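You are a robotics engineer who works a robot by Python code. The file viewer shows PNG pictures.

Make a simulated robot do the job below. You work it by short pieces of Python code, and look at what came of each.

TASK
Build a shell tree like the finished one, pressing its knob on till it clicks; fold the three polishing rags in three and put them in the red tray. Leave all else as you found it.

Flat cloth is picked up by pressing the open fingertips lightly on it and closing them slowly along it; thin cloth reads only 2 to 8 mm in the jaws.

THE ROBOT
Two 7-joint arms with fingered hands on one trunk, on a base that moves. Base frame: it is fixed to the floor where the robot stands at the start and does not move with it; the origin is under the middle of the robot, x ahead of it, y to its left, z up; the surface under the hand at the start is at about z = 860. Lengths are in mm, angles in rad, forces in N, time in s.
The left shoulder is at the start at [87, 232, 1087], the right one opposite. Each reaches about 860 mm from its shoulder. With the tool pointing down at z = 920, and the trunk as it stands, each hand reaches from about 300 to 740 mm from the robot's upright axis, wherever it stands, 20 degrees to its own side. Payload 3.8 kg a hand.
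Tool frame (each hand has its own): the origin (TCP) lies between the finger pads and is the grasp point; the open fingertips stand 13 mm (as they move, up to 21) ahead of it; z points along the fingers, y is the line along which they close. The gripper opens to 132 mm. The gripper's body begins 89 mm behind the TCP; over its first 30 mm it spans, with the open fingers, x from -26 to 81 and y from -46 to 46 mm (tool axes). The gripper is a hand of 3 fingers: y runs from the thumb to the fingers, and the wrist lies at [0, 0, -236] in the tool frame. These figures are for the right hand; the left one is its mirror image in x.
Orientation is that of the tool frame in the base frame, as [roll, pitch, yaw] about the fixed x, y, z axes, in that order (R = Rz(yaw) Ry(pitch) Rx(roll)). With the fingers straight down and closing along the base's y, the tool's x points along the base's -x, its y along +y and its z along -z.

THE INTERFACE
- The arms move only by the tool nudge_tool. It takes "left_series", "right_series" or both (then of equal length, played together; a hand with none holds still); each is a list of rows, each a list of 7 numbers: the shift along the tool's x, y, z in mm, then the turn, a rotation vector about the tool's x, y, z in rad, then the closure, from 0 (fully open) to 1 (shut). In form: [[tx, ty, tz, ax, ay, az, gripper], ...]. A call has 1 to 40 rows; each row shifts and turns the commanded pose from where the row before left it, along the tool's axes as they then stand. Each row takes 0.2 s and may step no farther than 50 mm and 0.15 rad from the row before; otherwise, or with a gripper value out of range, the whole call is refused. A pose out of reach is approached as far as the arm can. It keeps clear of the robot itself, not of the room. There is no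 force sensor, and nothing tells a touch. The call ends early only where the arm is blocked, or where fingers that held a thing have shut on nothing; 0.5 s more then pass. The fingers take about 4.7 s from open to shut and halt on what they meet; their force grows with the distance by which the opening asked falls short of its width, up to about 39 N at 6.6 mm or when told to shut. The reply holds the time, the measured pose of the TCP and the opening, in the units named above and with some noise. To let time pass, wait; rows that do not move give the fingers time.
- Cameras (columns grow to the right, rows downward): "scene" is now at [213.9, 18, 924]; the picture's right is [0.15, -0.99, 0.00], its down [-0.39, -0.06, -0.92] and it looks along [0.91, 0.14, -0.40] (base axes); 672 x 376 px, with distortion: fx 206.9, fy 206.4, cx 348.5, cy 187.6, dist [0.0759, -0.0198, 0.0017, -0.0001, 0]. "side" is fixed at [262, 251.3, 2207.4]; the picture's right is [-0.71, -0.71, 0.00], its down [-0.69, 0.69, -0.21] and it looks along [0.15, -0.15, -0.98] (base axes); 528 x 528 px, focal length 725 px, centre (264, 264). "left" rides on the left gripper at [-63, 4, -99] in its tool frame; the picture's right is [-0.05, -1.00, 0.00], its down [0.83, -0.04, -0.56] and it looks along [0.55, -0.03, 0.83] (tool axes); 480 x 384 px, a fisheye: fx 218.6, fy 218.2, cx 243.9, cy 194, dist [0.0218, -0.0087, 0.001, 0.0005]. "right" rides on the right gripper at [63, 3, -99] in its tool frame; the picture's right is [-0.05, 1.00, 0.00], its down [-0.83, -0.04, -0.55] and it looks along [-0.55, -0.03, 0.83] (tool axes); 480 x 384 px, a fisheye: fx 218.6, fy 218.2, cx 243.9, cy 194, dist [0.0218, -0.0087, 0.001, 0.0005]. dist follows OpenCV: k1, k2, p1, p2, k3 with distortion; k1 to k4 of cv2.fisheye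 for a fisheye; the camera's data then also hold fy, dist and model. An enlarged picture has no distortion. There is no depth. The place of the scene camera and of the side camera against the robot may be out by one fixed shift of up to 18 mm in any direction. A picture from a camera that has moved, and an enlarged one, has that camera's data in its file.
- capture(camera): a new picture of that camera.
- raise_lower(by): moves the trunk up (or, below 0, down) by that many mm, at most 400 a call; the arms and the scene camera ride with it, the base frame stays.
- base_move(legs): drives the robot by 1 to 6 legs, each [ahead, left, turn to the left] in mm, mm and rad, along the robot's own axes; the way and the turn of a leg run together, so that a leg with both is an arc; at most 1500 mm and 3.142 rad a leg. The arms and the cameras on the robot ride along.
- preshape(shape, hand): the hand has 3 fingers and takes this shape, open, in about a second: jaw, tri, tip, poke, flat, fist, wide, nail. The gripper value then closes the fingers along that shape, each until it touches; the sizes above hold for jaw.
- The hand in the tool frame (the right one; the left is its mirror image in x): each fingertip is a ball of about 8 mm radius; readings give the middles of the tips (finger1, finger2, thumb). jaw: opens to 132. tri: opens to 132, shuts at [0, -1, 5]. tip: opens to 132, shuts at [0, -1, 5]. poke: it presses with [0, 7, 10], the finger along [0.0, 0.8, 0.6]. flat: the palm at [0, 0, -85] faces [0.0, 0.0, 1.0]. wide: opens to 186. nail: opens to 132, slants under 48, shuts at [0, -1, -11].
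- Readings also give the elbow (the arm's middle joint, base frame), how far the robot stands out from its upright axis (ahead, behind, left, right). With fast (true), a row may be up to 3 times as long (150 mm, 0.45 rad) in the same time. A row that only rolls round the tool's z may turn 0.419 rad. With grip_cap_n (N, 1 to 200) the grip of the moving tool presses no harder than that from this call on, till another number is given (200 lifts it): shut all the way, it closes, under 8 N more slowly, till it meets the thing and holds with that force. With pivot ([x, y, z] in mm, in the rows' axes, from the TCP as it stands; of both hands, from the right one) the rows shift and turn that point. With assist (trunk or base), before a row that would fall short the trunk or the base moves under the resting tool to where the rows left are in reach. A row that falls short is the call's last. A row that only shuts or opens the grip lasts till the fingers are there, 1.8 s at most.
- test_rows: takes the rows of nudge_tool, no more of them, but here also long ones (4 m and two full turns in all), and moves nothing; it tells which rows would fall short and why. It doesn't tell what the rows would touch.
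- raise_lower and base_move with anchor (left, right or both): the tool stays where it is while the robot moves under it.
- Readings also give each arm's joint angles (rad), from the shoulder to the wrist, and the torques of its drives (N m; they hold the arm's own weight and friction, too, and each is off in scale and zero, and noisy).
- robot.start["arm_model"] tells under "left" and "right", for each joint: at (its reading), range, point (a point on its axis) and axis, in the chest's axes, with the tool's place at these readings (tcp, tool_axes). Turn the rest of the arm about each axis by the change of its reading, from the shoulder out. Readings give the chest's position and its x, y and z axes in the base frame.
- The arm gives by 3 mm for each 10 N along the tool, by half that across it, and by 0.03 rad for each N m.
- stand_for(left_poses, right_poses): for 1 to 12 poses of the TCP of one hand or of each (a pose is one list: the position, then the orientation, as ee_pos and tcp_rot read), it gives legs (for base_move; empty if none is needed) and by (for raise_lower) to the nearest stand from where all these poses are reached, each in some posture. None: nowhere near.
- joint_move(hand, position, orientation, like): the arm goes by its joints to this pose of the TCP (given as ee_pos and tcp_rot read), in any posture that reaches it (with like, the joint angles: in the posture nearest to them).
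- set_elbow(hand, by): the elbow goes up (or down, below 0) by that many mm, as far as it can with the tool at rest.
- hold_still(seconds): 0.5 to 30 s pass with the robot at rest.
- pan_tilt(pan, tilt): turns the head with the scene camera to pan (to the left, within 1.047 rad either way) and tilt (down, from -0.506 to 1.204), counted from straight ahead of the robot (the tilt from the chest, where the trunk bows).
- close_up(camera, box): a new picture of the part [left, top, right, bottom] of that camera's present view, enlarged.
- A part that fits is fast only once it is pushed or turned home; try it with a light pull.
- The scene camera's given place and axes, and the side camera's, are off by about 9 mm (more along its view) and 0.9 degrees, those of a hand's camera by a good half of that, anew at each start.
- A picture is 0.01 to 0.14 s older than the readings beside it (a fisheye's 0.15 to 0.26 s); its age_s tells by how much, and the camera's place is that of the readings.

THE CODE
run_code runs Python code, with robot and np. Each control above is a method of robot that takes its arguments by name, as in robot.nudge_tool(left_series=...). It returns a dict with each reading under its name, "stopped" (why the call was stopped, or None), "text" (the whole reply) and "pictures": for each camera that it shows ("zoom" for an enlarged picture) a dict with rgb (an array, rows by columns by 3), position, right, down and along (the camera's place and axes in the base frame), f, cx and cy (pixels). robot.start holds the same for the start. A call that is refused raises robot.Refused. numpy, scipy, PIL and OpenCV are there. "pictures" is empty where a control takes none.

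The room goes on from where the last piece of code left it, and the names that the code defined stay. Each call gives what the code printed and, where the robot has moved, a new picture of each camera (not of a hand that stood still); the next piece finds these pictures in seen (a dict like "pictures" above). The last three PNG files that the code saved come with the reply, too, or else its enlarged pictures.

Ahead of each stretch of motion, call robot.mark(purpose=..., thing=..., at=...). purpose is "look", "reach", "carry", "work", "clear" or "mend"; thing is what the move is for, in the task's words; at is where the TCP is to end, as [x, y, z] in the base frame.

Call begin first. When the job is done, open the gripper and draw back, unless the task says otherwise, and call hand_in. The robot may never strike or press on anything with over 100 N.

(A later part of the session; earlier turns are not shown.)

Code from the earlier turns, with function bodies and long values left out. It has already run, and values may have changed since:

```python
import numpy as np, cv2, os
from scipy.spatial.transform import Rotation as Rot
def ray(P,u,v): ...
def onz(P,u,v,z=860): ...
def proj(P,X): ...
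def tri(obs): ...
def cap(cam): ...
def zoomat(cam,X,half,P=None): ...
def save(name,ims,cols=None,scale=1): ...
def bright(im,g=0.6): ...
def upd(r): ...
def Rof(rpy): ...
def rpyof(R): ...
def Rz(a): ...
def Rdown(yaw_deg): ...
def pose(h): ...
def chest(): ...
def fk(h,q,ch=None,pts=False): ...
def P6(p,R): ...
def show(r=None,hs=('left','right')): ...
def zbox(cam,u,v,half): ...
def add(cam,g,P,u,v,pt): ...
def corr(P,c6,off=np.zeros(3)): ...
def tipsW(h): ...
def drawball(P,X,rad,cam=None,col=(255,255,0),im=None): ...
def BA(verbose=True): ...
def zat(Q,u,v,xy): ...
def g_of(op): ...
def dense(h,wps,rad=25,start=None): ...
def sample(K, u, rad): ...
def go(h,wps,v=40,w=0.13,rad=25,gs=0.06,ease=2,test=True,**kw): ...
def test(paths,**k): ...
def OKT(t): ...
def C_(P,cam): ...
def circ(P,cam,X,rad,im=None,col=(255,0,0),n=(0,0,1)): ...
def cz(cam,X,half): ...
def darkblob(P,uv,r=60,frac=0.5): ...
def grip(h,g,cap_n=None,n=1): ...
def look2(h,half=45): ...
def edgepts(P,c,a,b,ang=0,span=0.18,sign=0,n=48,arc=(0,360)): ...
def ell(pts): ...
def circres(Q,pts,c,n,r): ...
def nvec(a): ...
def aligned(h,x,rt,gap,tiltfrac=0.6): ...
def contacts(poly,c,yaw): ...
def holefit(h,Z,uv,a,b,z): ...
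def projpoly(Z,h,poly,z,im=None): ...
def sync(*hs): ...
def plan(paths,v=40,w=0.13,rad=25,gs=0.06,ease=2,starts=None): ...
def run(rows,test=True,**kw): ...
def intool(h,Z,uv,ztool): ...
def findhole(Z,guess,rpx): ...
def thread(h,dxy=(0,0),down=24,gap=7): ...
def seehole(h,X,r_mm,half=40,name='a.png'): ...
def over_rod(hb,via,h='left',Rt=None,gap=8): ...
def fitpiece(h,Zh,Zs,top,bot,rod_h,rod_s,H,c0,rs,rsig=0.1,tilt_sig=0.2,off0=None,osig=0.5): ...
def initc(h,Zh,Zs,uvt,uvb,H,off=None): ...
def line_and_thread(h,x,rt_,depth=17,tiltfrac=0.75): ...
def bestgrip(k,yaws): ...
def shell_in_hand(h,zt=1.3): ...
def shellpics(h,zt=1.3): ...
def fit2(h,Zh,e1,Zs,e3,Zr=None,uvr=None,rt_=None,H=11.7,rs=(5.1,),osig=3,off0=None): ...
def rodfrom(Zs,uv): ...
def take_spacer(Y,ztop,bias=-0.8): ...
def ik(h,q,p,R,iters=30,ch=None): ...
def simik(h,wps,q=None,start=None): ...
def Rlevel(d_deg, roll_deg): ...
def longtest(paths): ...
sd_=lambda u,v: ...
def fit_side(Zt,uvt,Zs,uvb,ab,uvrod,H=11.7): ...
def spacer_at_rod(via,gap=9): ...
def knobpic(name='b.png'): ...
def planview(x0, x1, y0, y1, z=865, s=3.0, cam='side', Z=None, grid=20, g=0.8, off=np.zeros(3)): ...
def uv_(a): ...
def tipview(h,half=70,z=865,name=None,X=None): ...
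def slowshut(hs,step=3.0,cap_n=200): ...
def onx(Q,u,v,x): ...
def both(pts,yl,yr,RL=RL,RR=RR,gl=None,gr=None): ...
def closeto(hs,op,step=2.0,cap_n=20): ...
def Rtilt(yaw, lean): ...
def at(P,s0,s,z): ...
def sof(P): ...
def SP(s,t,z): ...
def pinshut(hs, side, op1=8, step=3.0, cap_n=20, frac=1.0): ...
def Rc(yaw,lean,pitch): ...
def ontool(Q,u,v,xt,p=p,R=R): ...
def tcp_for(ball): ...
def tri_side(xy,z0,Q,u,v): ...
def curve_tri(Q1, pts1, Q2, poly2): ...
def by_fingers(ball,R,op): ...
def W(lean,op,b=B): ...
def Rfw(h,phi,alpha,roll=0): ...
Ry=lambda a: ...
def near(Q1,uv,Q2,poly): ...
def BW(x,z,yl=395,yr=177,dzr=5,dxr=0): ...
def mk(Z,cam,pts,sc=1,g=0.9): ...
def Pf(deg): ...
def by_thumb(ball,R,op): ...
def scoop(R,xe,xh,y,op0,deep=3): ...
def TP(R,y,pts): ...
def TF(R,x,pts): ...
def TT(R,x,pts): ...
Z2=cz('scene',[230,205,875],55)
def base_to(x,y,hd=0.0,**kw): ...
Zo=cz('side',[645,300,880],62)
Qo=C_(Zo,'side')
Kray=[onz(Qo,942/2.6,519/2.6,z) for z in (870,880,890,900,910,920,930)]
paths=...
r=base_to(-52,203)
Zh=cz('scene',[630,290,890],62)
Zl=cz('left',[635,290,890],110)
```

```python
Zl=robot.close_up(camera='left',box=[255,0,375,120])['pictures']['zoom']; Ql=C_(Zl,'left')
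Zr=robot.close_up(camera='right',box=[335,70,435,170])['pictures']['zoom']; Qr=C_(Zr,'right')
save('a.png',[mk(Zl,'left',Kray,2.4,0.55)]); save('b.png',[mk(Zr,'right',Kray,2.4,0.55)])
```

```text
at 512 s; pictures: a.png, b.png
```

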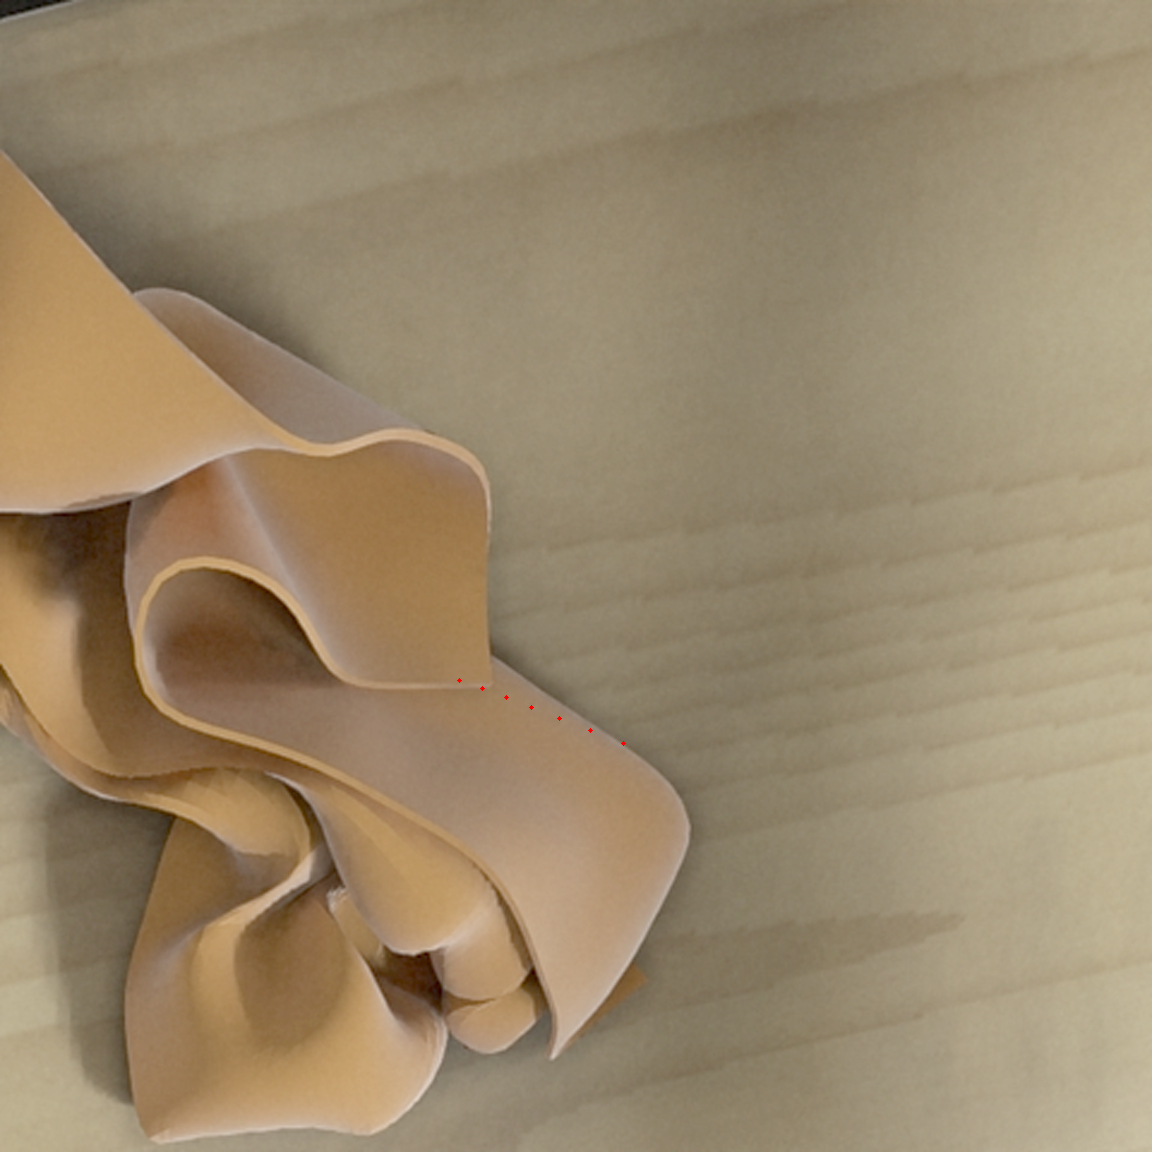

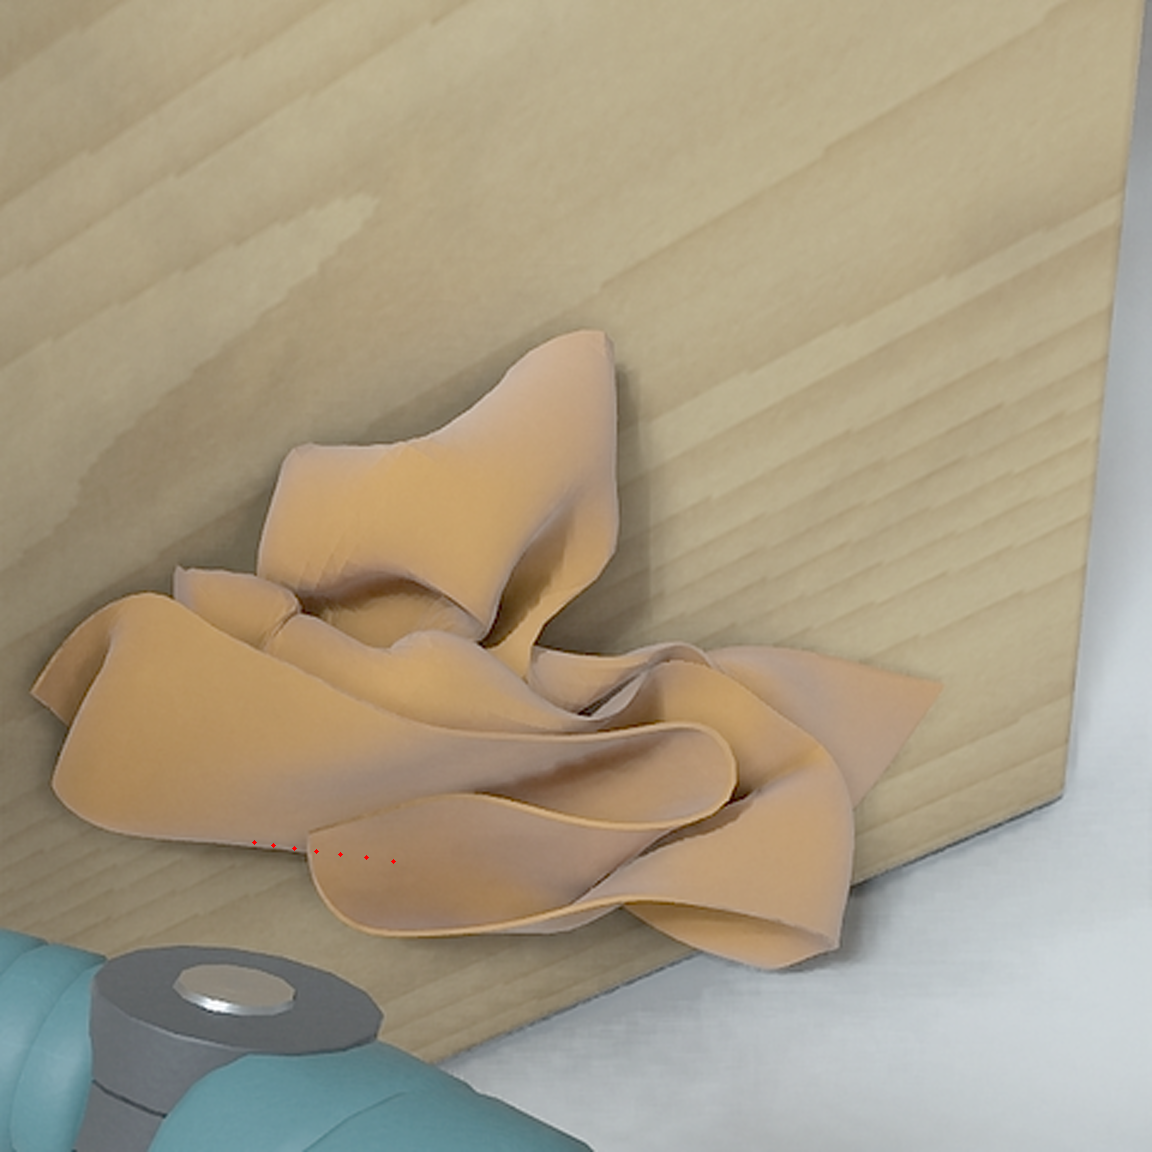

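```python
print('K',tri([(Ql,493/2.4,686/2.4),(Qr,308/2.4,833/2.4)]),tri([(Ql,493/2.4,686/2.4),(Qo,942/2.6,519/2.6)]),tri([(Qr,308/2.4,833/2.4),(Qo,942/2.6,519/2.6)]))
print('P',tri([(Qr,942/2.4,683/2.4),(Qo,133/2.6,905/2.6)]))
print('Q',tri([(Qr,31/2.4,692/2.4),(Ql,650/2.4,978/2.4)]))
sc=lambda P,s:[(u/s,v/s) for u,v in P]
print('edge1 left/right'); e1=curve_tri(Ql,sc([(489,620),(489,550),(488,490),(470,455),(430,437),(380,436),(325,450)],2.4),Qr,sc([(308,833),(312,875),(330,905),(365,930),(420,935),(490,927),(560,912),(620,901),(700,903)],2.4))
print('edge1 left/side'); e1b=curve_tri(Ql,sc([(489,620),(489,550),(488,490),(470,455),(430,437),(380,436),(325,450)],2.4),Qo,sc([(942,519),(900,470),(860,435),(820,412),(780,413),(720,435),(660,470),(600,520),(560,538)],2.6))
print('edge2'); e2=curve_tri(Ql,sc([(440,687),(380,686),(335,670),(290,598)],2.4),Qo,sc([(942,519),(880,560),(820,598),(770,612),(700,610),(630,610),(570,630)],2.6))
```

```text
K (array([634. , 254.3, 889. ]), [1.9, 1.9]) (array([635.6, 251.1, 883.9]), [0.4, 0.4]) (array([630.9, 252.3, 893.6]), [1.7, 1.7])
P (array([683.5, 392.1, 872.9]), [2.0, 2.0])
Q (array([575.8, 212.3, 874.5]), [2.5, 2.5])
edge1 left/right
[645.1 254.2 889.2] [0.1, 0.1]
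[648.4 273.2 932. ] [0.0, 0.0]
[658.5 263.4 908.2] [0.6, 0.6]
[662.9 265.2 904. ] [1.7, 1.7]
[667.8 268.6 897.2] [1.5, 1.5]
[672.6 272.4 887.8] [0.2, 0.2]
[679.2 272.1 859. ] [0.0, 0.0]
edge1 left/side
[646.1 250.7 881.5] [0.1, 0.1]
[655.7 251.3 882.3] [0.0, 0.0]
[662.7 254.1 887.8] [0.0, 0.0]
[664.1 264.8 905.7] [0.0, 0.0]
[668.8 267.3 895.9] [0.6, 0.6]
[675.2 267.7 874.9] [0.4, 0.4]
[688.3 258.8 817.8] [0.0, 0.0]
edge2
[638.2 258.1 877.4] [0.0, 0.0]
[640.6 269.3 876.6] [0.0, 0.0]
[646.6 271.4 857.1] [0.0, 0.0]
[648.7 301.2 930.6] [0.1, 0.1]
at 512 s; pictures: none, as the robot has not moved
```

```python
def multi(Q1,pts,others,zs=np.arange(862,935,0.5)):
    out=[]
    for u,v in pts:
        best=None
        for z in zs:
            X=onz(Q1,u,v,z); e=[]
            for Q,poly in others:
                D=np.vstack([np.linspace(a,b,25) for a,b in zip(np.array(poly,float),np.array(poly,float)[1:])]); p=np.array(proj(Q,X))
                e.append(np.linalg.norm(D-p,axis=1).min()*np.linalg.norm(X-Q['position'])/Q['f'])
            c=sum(x*x for x in e)
            if best is None or c<best[0]: best=(c,X,e)
        print(np.round(best[1],1),np.round(best[2],1)); out.append(best[1])
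    return out
r1=sc([(308,833),(312,875),(330,905),(365,930),(420,935),(490,927),(560,912),(620,901),(700,903)],2.4)
s1=sc([(942,519),(900,470),(860,435),(820,412),(780,413),(720,435),(660,470),(600,520),(560,538),(450,545)],2.6)
e1=multi(Ql,sc([(493,686),(489,620),(489,550),(488,490),(470,455),(430,437),(380,436),(325,450),(280,440)],2.4),[(Qr,r1),(Qo,s1)])
r2=sc([(308,833),(380,810),(450,795),(500,797),(560,817),(630,827),(690,820),(730,790)],2.4)
s2=sc([(942,519),(880,560),(820,598),(770,612),(700,610),(630,610),(570,630),(530,680)],2.6)
e2=multi(Ql,sc([(440,687),(380,686),(335,670),(290,598),(240,565)],2.4),[(Qr,r2),(Qo,s2)])
```

```text
[635.5 253.6 890. ] [0.9 2.5]
[645.3 253.6 888. ] [1.5 3.1]
[654.4 255.1 891. ] [2.  3.6]
[659.  263.2 908.5] [1.7 3.1]
[664.1 264.7 905.5] [4.6 0.1]
[668.8 268.1 898.5] [4.  1.1]
[672.4 272.8 889.5] [0.6 0.8]
[669. 287. 905.] [0.1 0.4]
[671.5 293.6 904.5] [0.1 1.5]
[638.  259.  879.5] [0.3 0.2]
[640.5 270.  878.5] [0.2 0.2]
[645.1 276.6 873. ] [0.2 1.1]
[650.3 298.2 920.5] [5.2 0.3]
[656.8 303.3 912.5] [6.  1.9]
at 512 s; pictures: none, as the robot has not moved
```

```python
def Rlr(yaw,lean,rho): return Rtilt(yaw,lean)@Rot.from_euler('y',rho,degrees=True).as_matrix()
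for rho in (32,-32): print(rho,-236*Rlr(30,-30,rho)[:,2])
RK=Rlr(30,-30,-32) if (-Rlr(30,-30,-32)[:,2])[0]<(-Rlr(30,-30,32)[:,2])[0] else Rlr(30,-30,32)
dK=np.array([-0.5,0.866,0]); E0=np.array([659,254,0.])
def TK(s,z,op): return (by_thumb(E0+s*dK+[0,0,z],RK,op),RK,g_of(op+1.3))
wr=[TK(-22,915,24)]; wl=[(np.array([420,470,1100.]),Rfw('left',-90,35),g_of(42))]
longtest({'right':wr+[TK(-20,873,22),TK(-2,873,14),TK(3,886,10)],'left':wl*4})
simik('right',wr+[TK(-20,873,22),TK(-2,873,14),TK(3,886,10)]); simik('left',wl); print(wr[0][0])
```

```text
32 [158.3 -24.1 173.3]
-32 [ -58.3 -149.2  173.3]
every row is in reach
left fingertips at the last pose, as now bent (base frame): [[443.0, 459.0, 1107.0], [443.0, 472.0, 1087.0], [396.0, 466.0, 1098.0]]
right fingertips at the last pose, as now bent (base frame): [[628.0, 288.0, 902.0], [649.0, 294.0, 912.0], [665.0, 244.0, 878.0]]
   [1.9, 0.63, -1.05, 0.93, 1.77, -1.06, -1.31] err 0.000 elbow [ 356.8  -69.3 1066.7]
   [1.84, 0.61, -1.06, 0.93, 1.76, -1.0, -1.34] err 0.000 elbow [ 355.   -69.7 1044.1]
   [1.84, 0.6, -1.08, 0.97, 1.74, -0.98, -1.3] err 0.000 elbow [ 355.2  -67.4 1043.2]
   [1.85, 0.6, -1.08, 0.98, 1.74, -0.99, -1.28] err 0.000 elbow [ 355.9  -67.1 1049.6]
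   [1.71, 1.73, -0.92, 1.59, -0.45, 1.44, -2.73] err 0.000 elbow [ 141.5  734.9 1152.9]
[659.7 248.5 928.7]
at 512 s; pictures: scene, side
```

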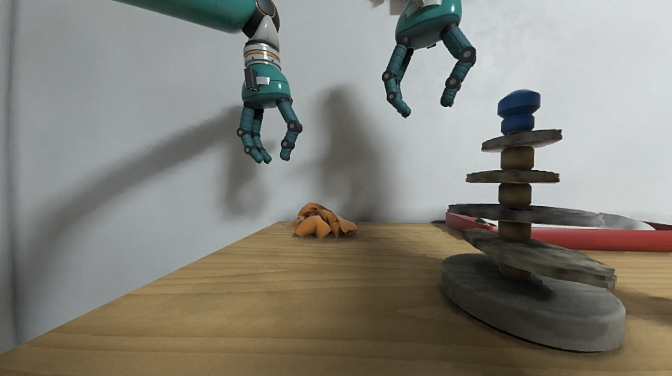

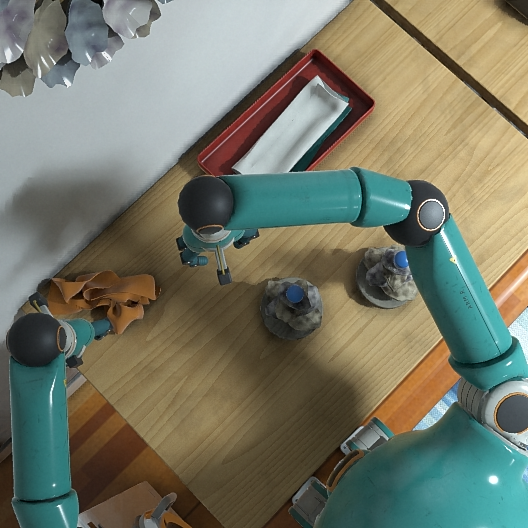

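```python
dP=np.array([np.cos(np.radians(110)),np.sin(np.radians(110)),0]); F0=np.array([686,364,0.])
def RP(lean,p=7): return Rc(200,lean,p)
def FP(s,z,lean,op,p=7): R=RP(lean,p); return (F0+s*dP+[0,0,z]-R@np.array([0,op/2+8.5,5.5]),R,g_of(op+1.3))
def th(w): return w[0]+w[1]@np.array([0,-((1-w[2])*66+8.8),4.2])
pre=[(np.array([585,385,1005.]),Rc(60,-5,4),g_of(40)),(np.array([625,400,975.]),Rc(140,-15,5),g_of(52)),FP(2,915,-25,64)]
st=[FP(0,868.5,-25,64),FP(25,868.5,-29,39),FP(48,868.5,-42,17,5)]
for w in pre[-1:]+st: print(w[0],'thumb',th(w),'wrist',w[0]-236*w[1][:,2])
longtest({'left':pre+st}); simik('left',pre+st)
```

```text
[673.5 402.6 901.3] thumb [664.  436.2 878.7] wrist [ 613.6  496.3 1109.5]
[674.2 400.7 854.8] thumb [664.7 434.3 832.2] wrist [ 614.3  494.4 1063. ]
[669.3 413.  858.7] thumb [663.6 434.9 840.1] wrist [ 605.3  520.5 1058.8]
[664.7 424.4 860.8] thumb [662.4 434.3 845.4] wrist [ 595.6  572.8 1030.8]
every row is in reach
left fingertips at the last pose, as now bent (base frame): [[660.0, 401.0, 872.0], [682.0, 409.0, 874.0], [662.0, 438.0, 841.0]]
   [2.3, 0.84, -1.55, 0.94, -1.27, 1.73, 0.07] err 0.000 elbow [ 327.   515.9 1193.6]
   [2.21, 0.59, -1.57, 0.21, -1.1, 1.8, 1.0] err 0.005 elbow [ 349.4  444.8 1148.6]
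   [2.05, 0.07, -1.56, 0.03, -0.98, 1.99, 1.09] err 1.685 elbow [ 324.2  301.6 1053.2]
   [1.94, 0.1, -1.64, 0.03, -0.84, 1.98, 1.14] err 1.668 elbow [ 327.3  320.3 1019.8]
   [-1.15, -0.4, -2.57, 0.03, -2.86, -2.01, 1.58] err 4.922 elbow [-269.   252.6 1064.8]
   [-1.15, -0.4, -2.57, 0.03, -2.86, -2.01, 3.0] err 4.400 elbow [-269.   252.6 1064.8]
at 512 s; pictures: scene, side
```

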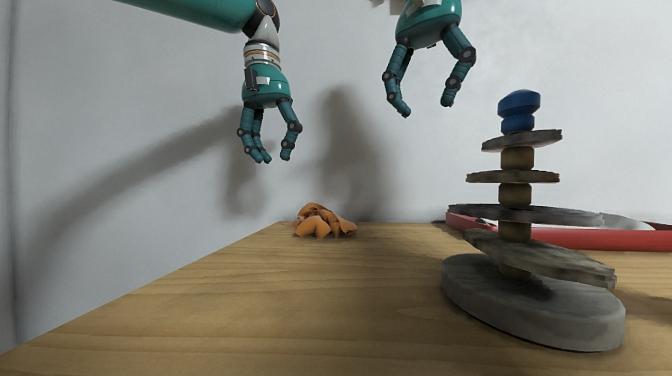

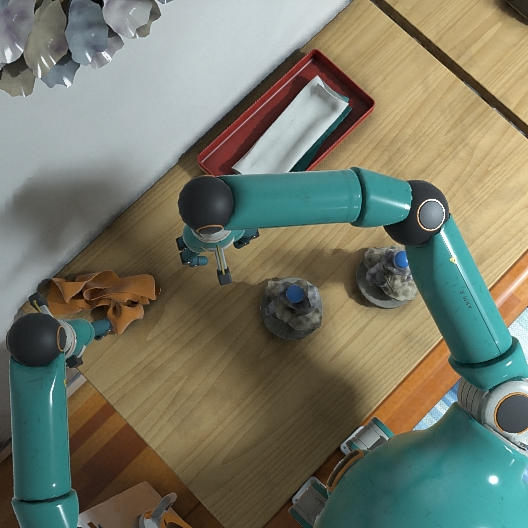

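```python
pre=[(np.array([572,385,1005.]),Rc(60,-5,10),g_of(40)),(np.array([610,402,965.]),Rc(140,-16,13),g_of(52)),FP(3,912,-25,64,10)]
st=[FP(0,868.5,-25,64,10),FP(25,868.5,-29,39,9),FP(48,868.5,-42,17,7)]
longtest({'left':pre+st}); simik('left',pre+st)
robot.mark(purpose='reach',thing='corner of the orange polishing rag',at=[674,401,856])
rows=plan({'left':pre},v=20,w=0.145,gs=0.03,rad=30); print(len(rows['left']))
r=run(rows); show(r,('left',)); print(tipsW('left'))
Zl=cz('left',[680,385,865],100)
save('a.png',[planview(620,740,320,450,z=862,s=7,cam='left',Z=Zl,grid=10,g=0.6)])
Z1=cz('scene',[670,380,880],40); save('b.png',[mk(Z1,'scene',tipsW('left'),2,0.55)])
```

```text
every row is in reach
left fingertips at the last pose, as now bent (base frame): [[660.0, 401.0, 872.0], [682.0, 409.0, 874.0], [663.0, 438.0, 841.0]]
   [2.31, 0.97, -1.53, 1.22, -1.33, 1.63, 0.21] err 0.000 elbow [ 312.1  553.2 1199.5]
   [2.19, 0.95, -1.54, 0.95, -1.12, 1.51, 1.31] err 0.000 elbow [ 321.3  557.6 1167.1]
   [2.03, 1.01, -1.56, 0.99, -1.03, 1.04, 2.18] err 0.000 elbow [ 317.9  585.2 1123.4]
   [1.96, 0.98, -1.57, 0.98, -1.04, 0.97, 2.16] err 0.000 elbow [ 321.5  582.7 1102. ]
   [1.92, 1.03, -1.52, 1.0, -0.98, 0.96, 2.1] err 0.000 elbow [ 312.9  599.4 1097.2]
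   [1.77, 1.09, -1.36, 0.97, -0.79, 0.96, 1.88] err 0.000 elbow [ 298.   623.9 1069.5]
28
stopped: None t 518.0
left [674.2 403.3 897.3] yaw -159.8 tilt 29.9 open 64.6 tips [[-12.5, 39.7, 6.2], [12.2, 41.0, 5.7], [0.4, -42.2, 3.9]] q [2.025, 1.007, -1.562, 0.984, -1.026, 1.035, 2.178] elbow [318.0, 585.1, 1123.0]
base [-54.9, 203.4, 0.008] chest [-12.9, 204.1, 1074.2]
[array([673.7, 362.8, 908.6]), array([696.7, 370.3, 913.7]), array([666. , 437.8, 874.1])]
at 518 s; pictures: scene, left, side, a.png, b.png
```

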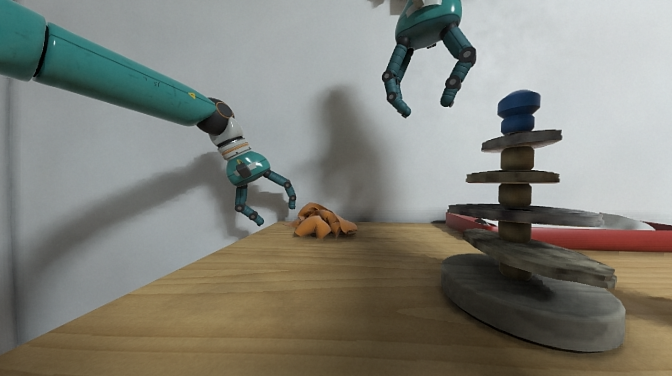

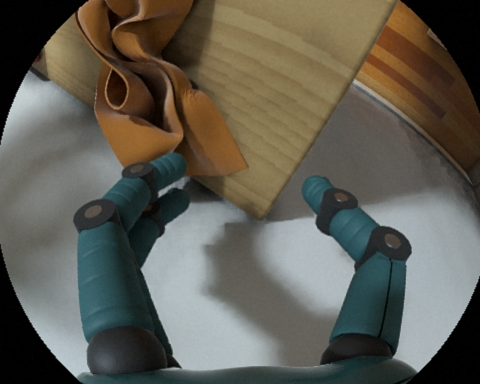

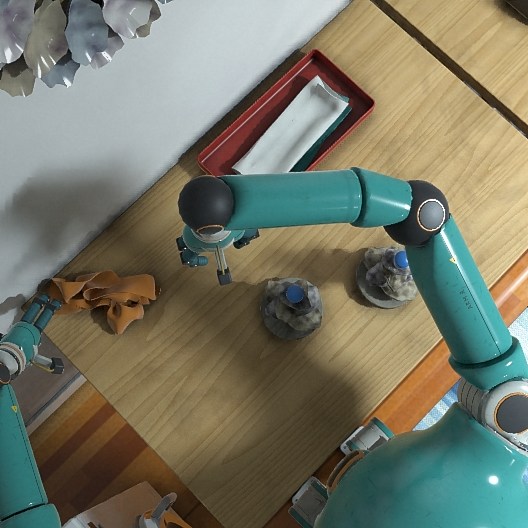

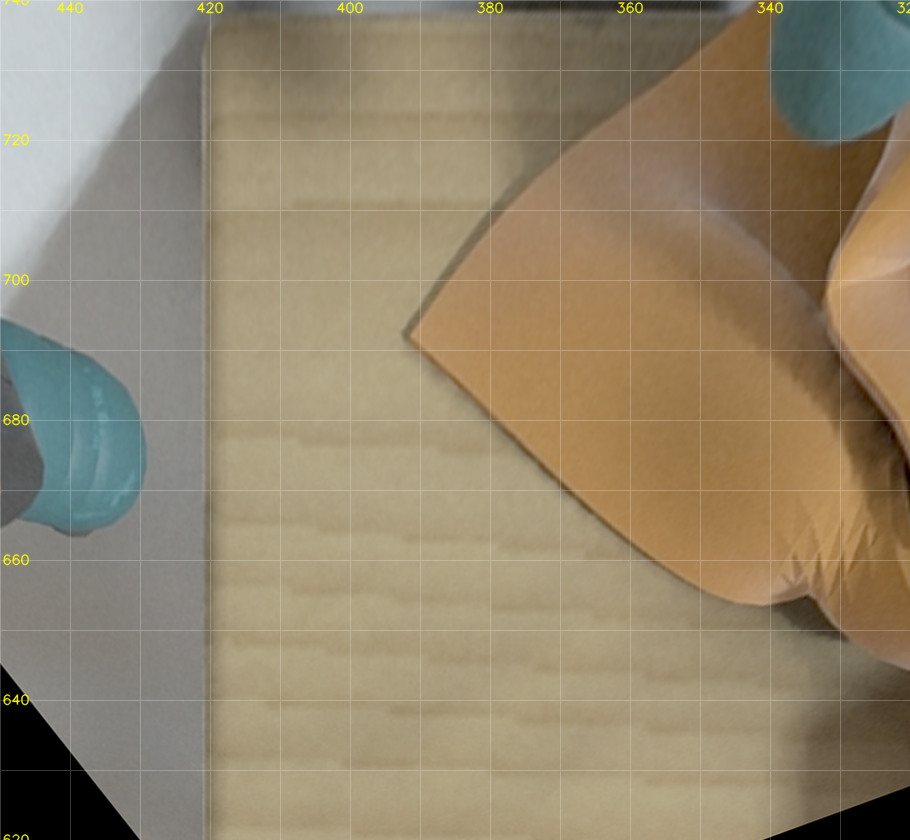

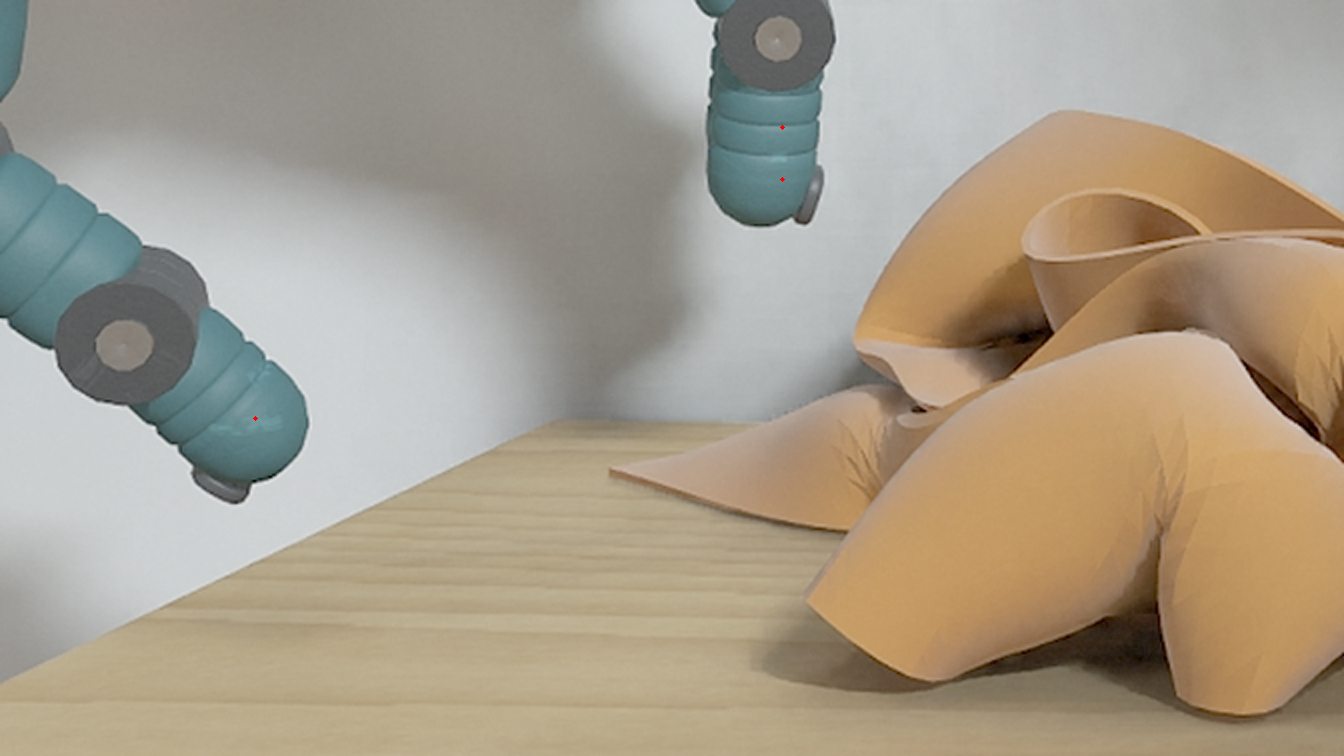

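```python
F0=np.array([695,367,0.])
st=[FP(0,885,-25,61,9),FP(0,870,-25,61,9),FP(25,870,-30,37,8),FP(50,870,-47,12,6)]
for w in st: print(w[0],'thumb',th(w),'wrist',w[0]-236*w[1][:,2])
longtest({'left':st}); simik('left',st)
r=run(plan({'left':st},v=6,w=0.05,gs=0.025,rad=2,ease=1)); show(r,('left',)); print(tipsW('left'))
Zl=cz('left',[672,420,865],80)
save('a.png',[planview(620,740,360,470,z=862,s=7,cam='left',Z=Zl,grid=10,g=0.6),mk(Zl,'left',[],1.8,0.6)],2)
Z1=cz('scene',[670,410,875],40); save('b.png',[mk(Z1,'scene',tipsW('left'),2,0.55)])
```

```text
[684.1 402.4 871.6] thumb [675.7 434.8 849.4] wrist [ 616.9  496.1 1077.5]
[684.1 402.4 856.6] thumb [675.7 434.8 834.4] wrist [ 616.9  496.1 1062.5]
[678.8 415.  860.1] thumb [673.8 435.8 841.6] wrist [ 610.4  525.9 1056.9]
[673.9 427.1 862.7] thumb [672.8 434.1 848.3] wrist [ 598.4  589.2 1016.6]
every row is in reach
left fingertips at the last pose, as now bent (base frame): [[671.0, 393.0, 888.0], [694.0, 400.0, 891.0], [669.0, 451.0, 829.0]]
   [1.98, 0.94, -1.55, 0.87, -1.01, 1.05, 2.12] err 0.000 elbow [ 327.9  568.3 1106.1]
   [1.96, 0.93, -1.56, 0.87, -1.01, 1.02, 2.11] err 0.000 elbow [ 328.6  567.9 1098.5]
   [1.91, 0.99, -1.5, 0.89, -0.94, 1.02, 2.04] err 0.000 elbow [ 319.7  587.5 1092.1]
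   [1.73, 1.04, -1.29, 0.85, -0.71, 1.02, 1.77] err 0.000 elbow [ 302.8  615.6 1055.7]
   left measured - commanded [ 1.  -0.8  1. ] ang 0.002
stopped: None t 523.2
left [674.9 426.3 863.7] yaw -159.8 tilt 49.3 open 12.6 tips [[-12.2, 11.1, 3.2], [12.3, 10.1, 1.8], [0.3, -7.1, 0.4]] q [1.731, 1.037, -1.288, 0.85, -0.716, 1.016, 1.775] elbow [302.9, 614.9, 1056.2]
base [-54.9, 203.4, 0.008] chest [-13.0, 203.9, 1074.2]
[array([666.3, 412.8, 868.7]), array([688.5, 422.8, 871.3]), array([674.2, 430.7, 858.1])]
at 524 s; pictures: scene, left, side, a.png, b.png
```

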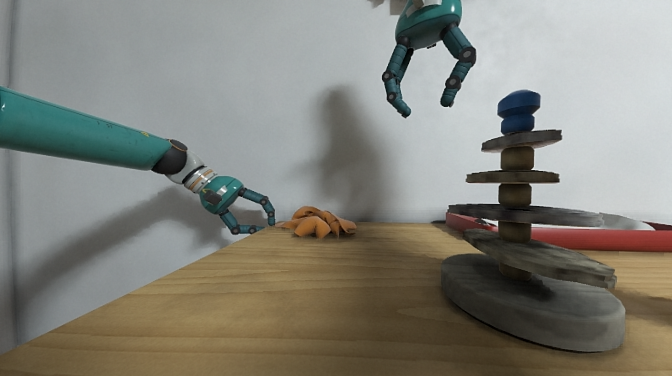

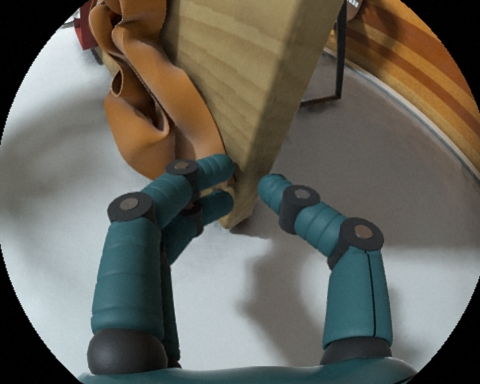

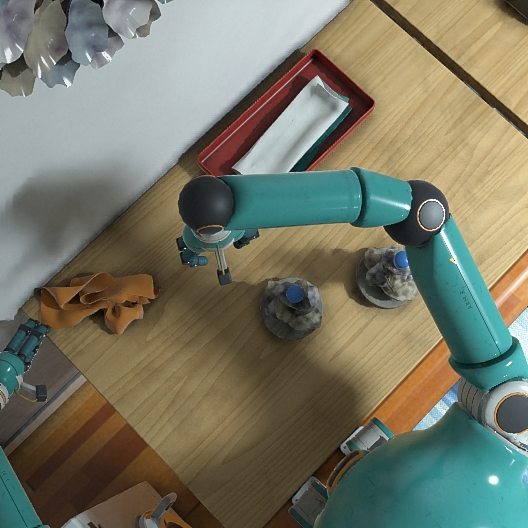

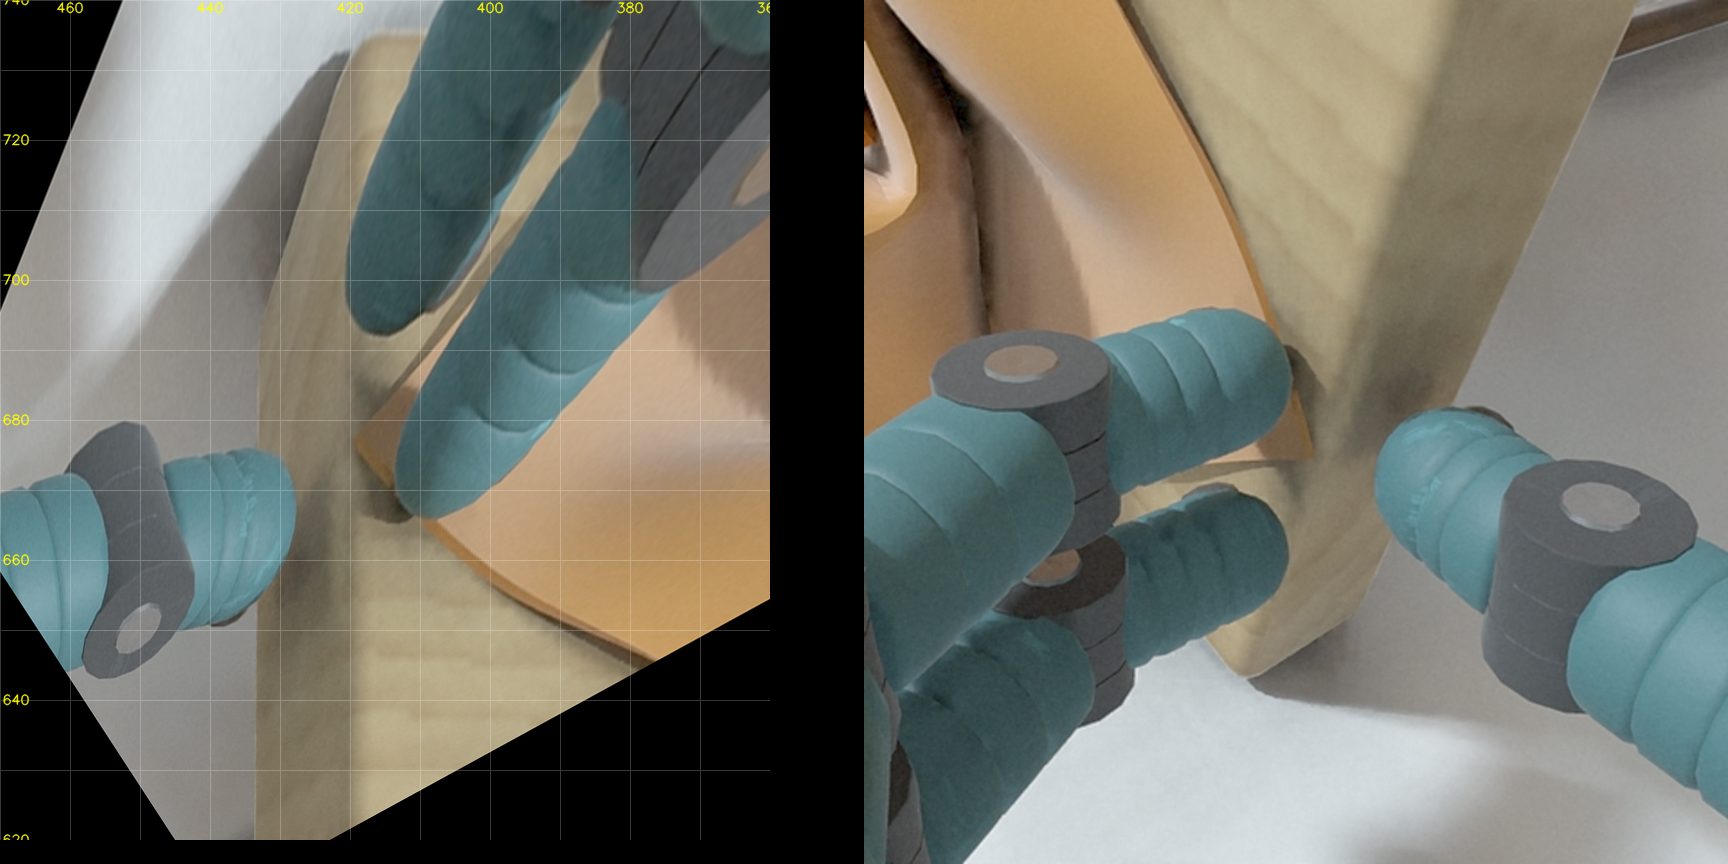

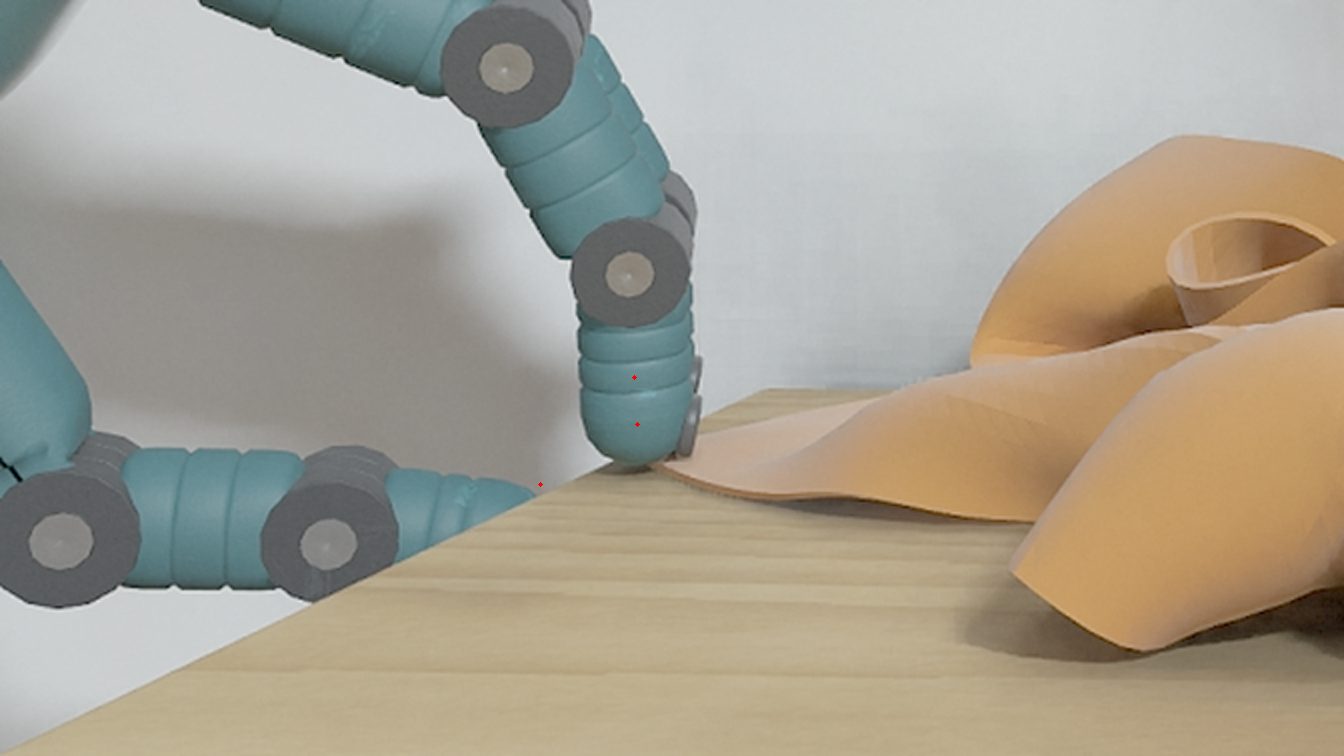

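```python
st=[FP(48,879,-46,15,6),FP(26,879,-42,42,7),FP(26,867,-42,42,7),FP(49,867,-44,13,6)]
for w in st: print(w[0],'thumb',th(w))
longtest({'left':st})
r=run(plan({'left':st},v=6,w=0.05,gs=0.028,rad=2,ease=1)); show(r,('left',)); print(tipsW('left'))
Zl=cz('left',[672,420,865],80)
save('a.png',[planview(620,740,360,470,z=862,s=7,cam='left',Z=Zl,grid=10,g=0.6),mk(Zl,'left',[],1.8,0.6)],2)
Z1=cz('scene',[670,410,875],40); save('b.png',[mk(Z1,'scene',tipsW('left'),2,0.55)])
```

```text
[674.3 426.3 870.8] thumb [672.9 434.5 855.5]
[679.3 415.5 862.4] thumb [675.5 434.1 838.3]
[679.3 415.5 850.4] thumb [675.5 434.1 826.3]
[673.9 426.8 860. ] thumb [672.5 434.8 845.7]
every row is in reach
left fingertips at the last pose, as now bent (base frame): [[667.0, 409.0, 866.0], [690.0, 417.0, 868.0], [673.0, 434.0, 846.0]]
   left measured - commanded [ 0.4 -1.   1.5] ang 0.008
stopped: None t 528.2
left [674.3 425.8 861.5] yaw -160.2 tilt 46.5 open 16.0 tips [[-12.0, 15.8, 4.0], [12.4, 12.3, 3.3], [0.2, -8.3, 0.8]] q [1.756, 1.033, -1.318, 0.855, -0.757, 1.019, 1.81] elbow [306.1, 612.0, 1061.2]
base [-54.9, 203.4, 0.008] chest [-13.1, 203.8, 1074.3]
[array([666.9, 408.5, 868.9]), array([689. , 419.5, 869.3]), array([673.4, 431. , 855. ])]
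at 529 s; pictures: scene, left, side, a.png, b.png
```

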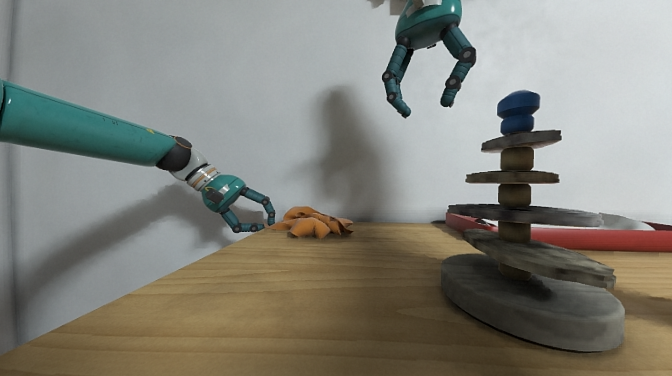

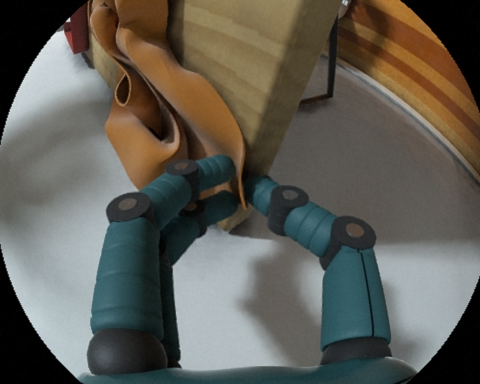

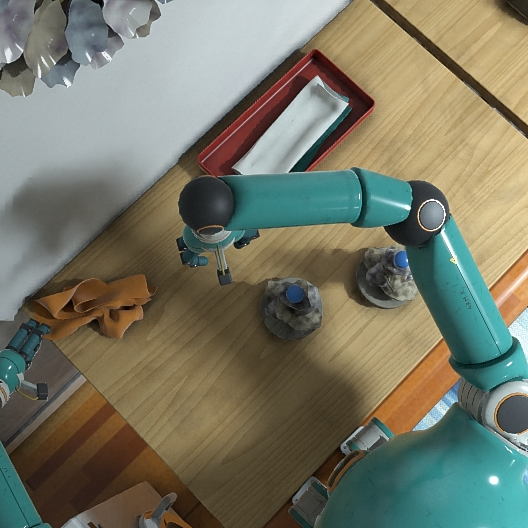

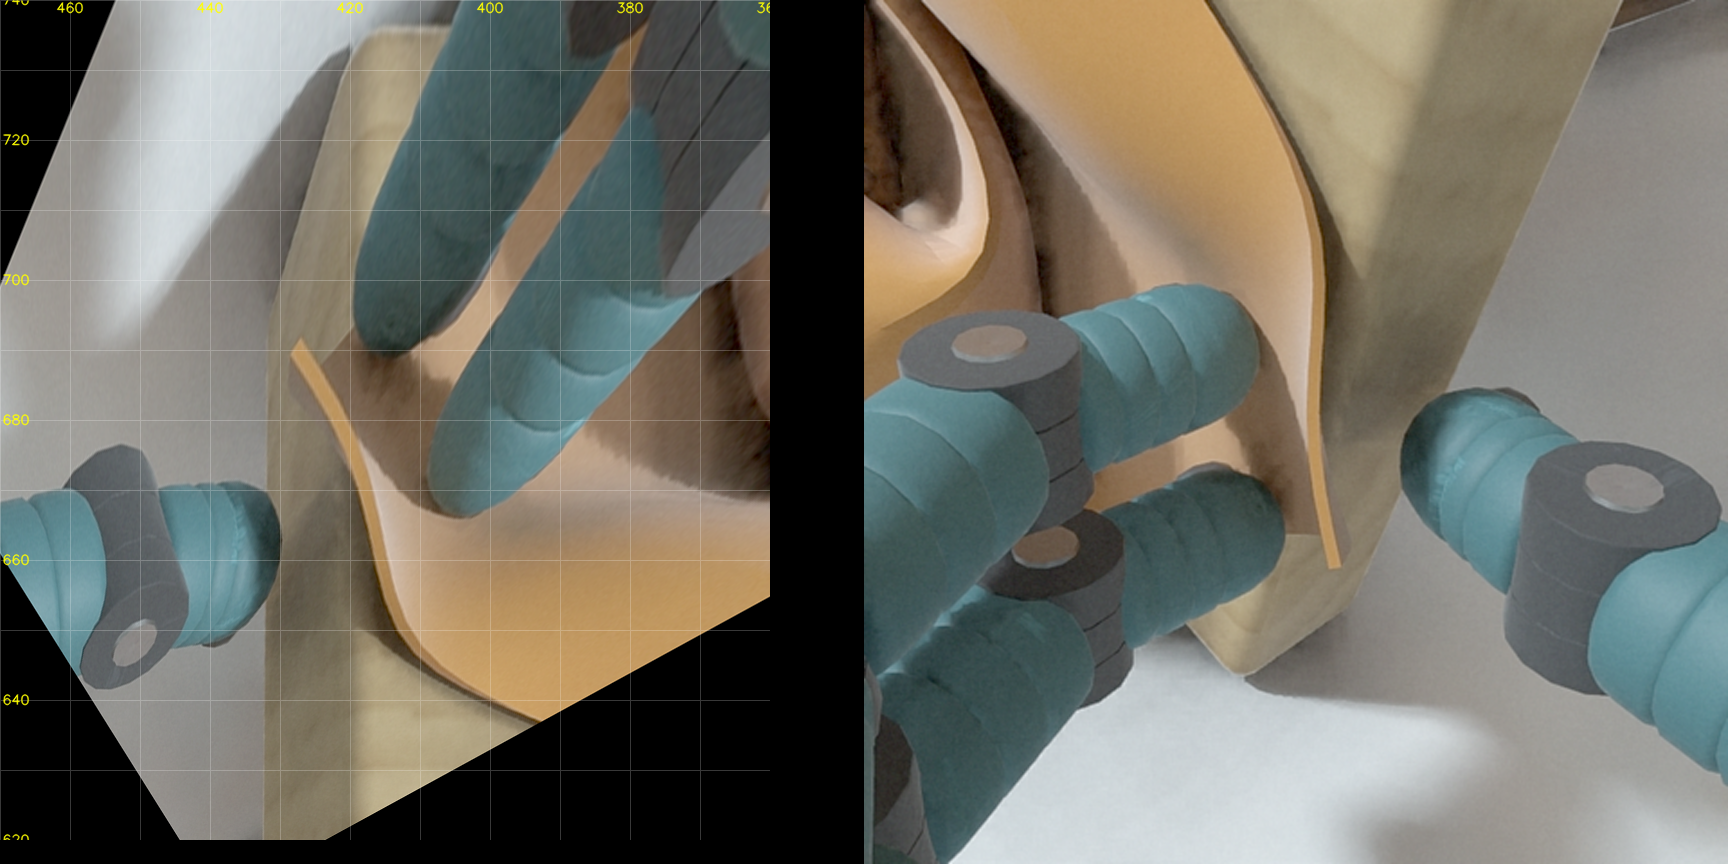

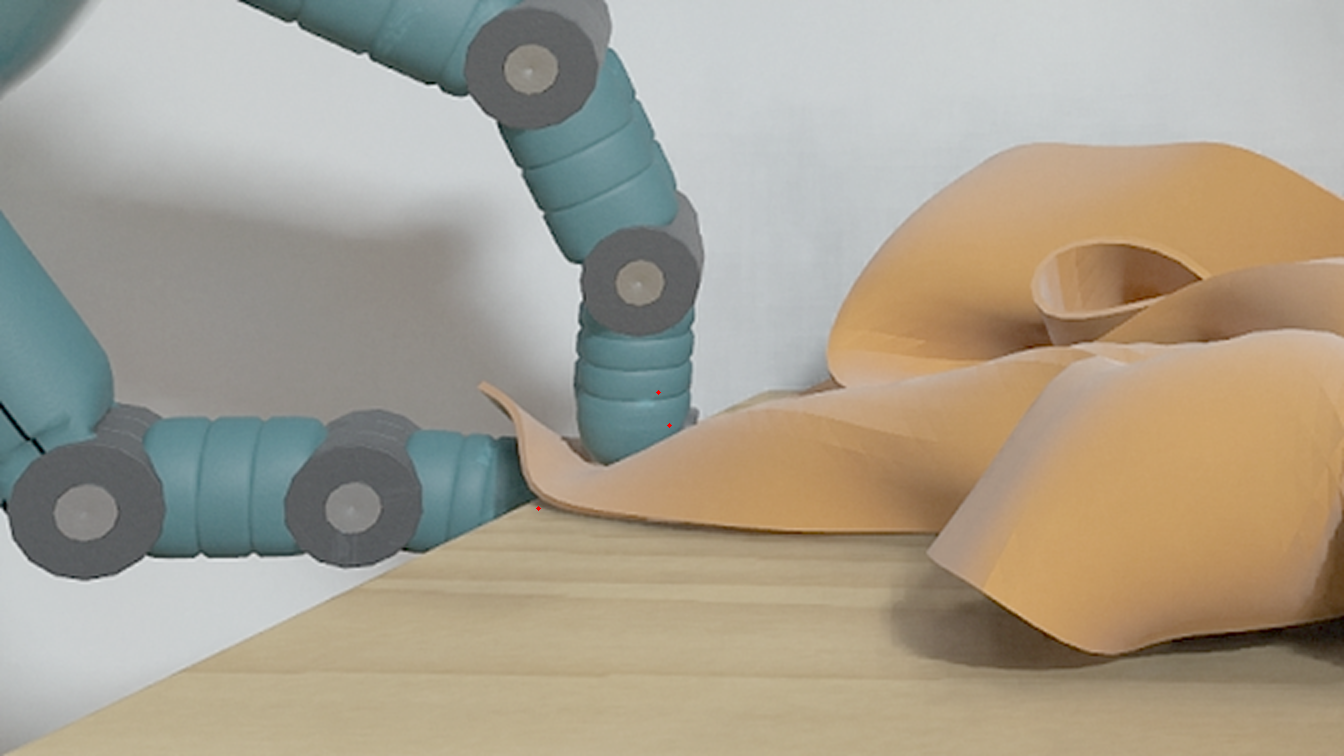

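```python
Rp=RP(-44,6)
def TH(y,z,op): 
    x=672.5+(434.8-y)*0.364
    return (by_thumb([x,y,z],Rp,op),Rp,g_of(op+1.3) if op>0 else 1.0)
st=[TH(432,856,13),TH(428,865,8),TH(423.5,870,3)]; st.append((st[-1][0],Rp,1.0))
rows=plan({'left':st},v=4,gs=0.025,rad=2,ease=1); rows['left'].append([0,0,0,0,0,0,1.0])
r=run(rows,grip_cap_n=20); show(r,('left',))
Zl=cz('left',[676,420,875],70)
save('a.png',[mk(Zl,'left',[],2,0.6)])
Z1=cz('scene',[670,410,875],40); save('b.png',[mk(Z1,'scene',[],2,0.55)])
```

```text
left measured - commanded [ 0.5  3.4 -0.8] ang 0.010
stopped: None t 541.5
left [677.8 422.1 879.8] yaw -160.1 tilt 45.9 open 8.2 tips [[-12.1, 7.4, 4.2], [12.3, 9.2, 4.1], [-0.2, -12.2, 3.6]] q [1.798, 1.033, -1.328, 0.853, -0.775, 1.038, 1.85] elbow [308.1, 607.8, 1071.9]
base [-54.9, 203.4, 0.008] chest [-12.9, 204.5, 1074.2]
at 542 s; pictures: scene, left, side, a.png, b.png
```

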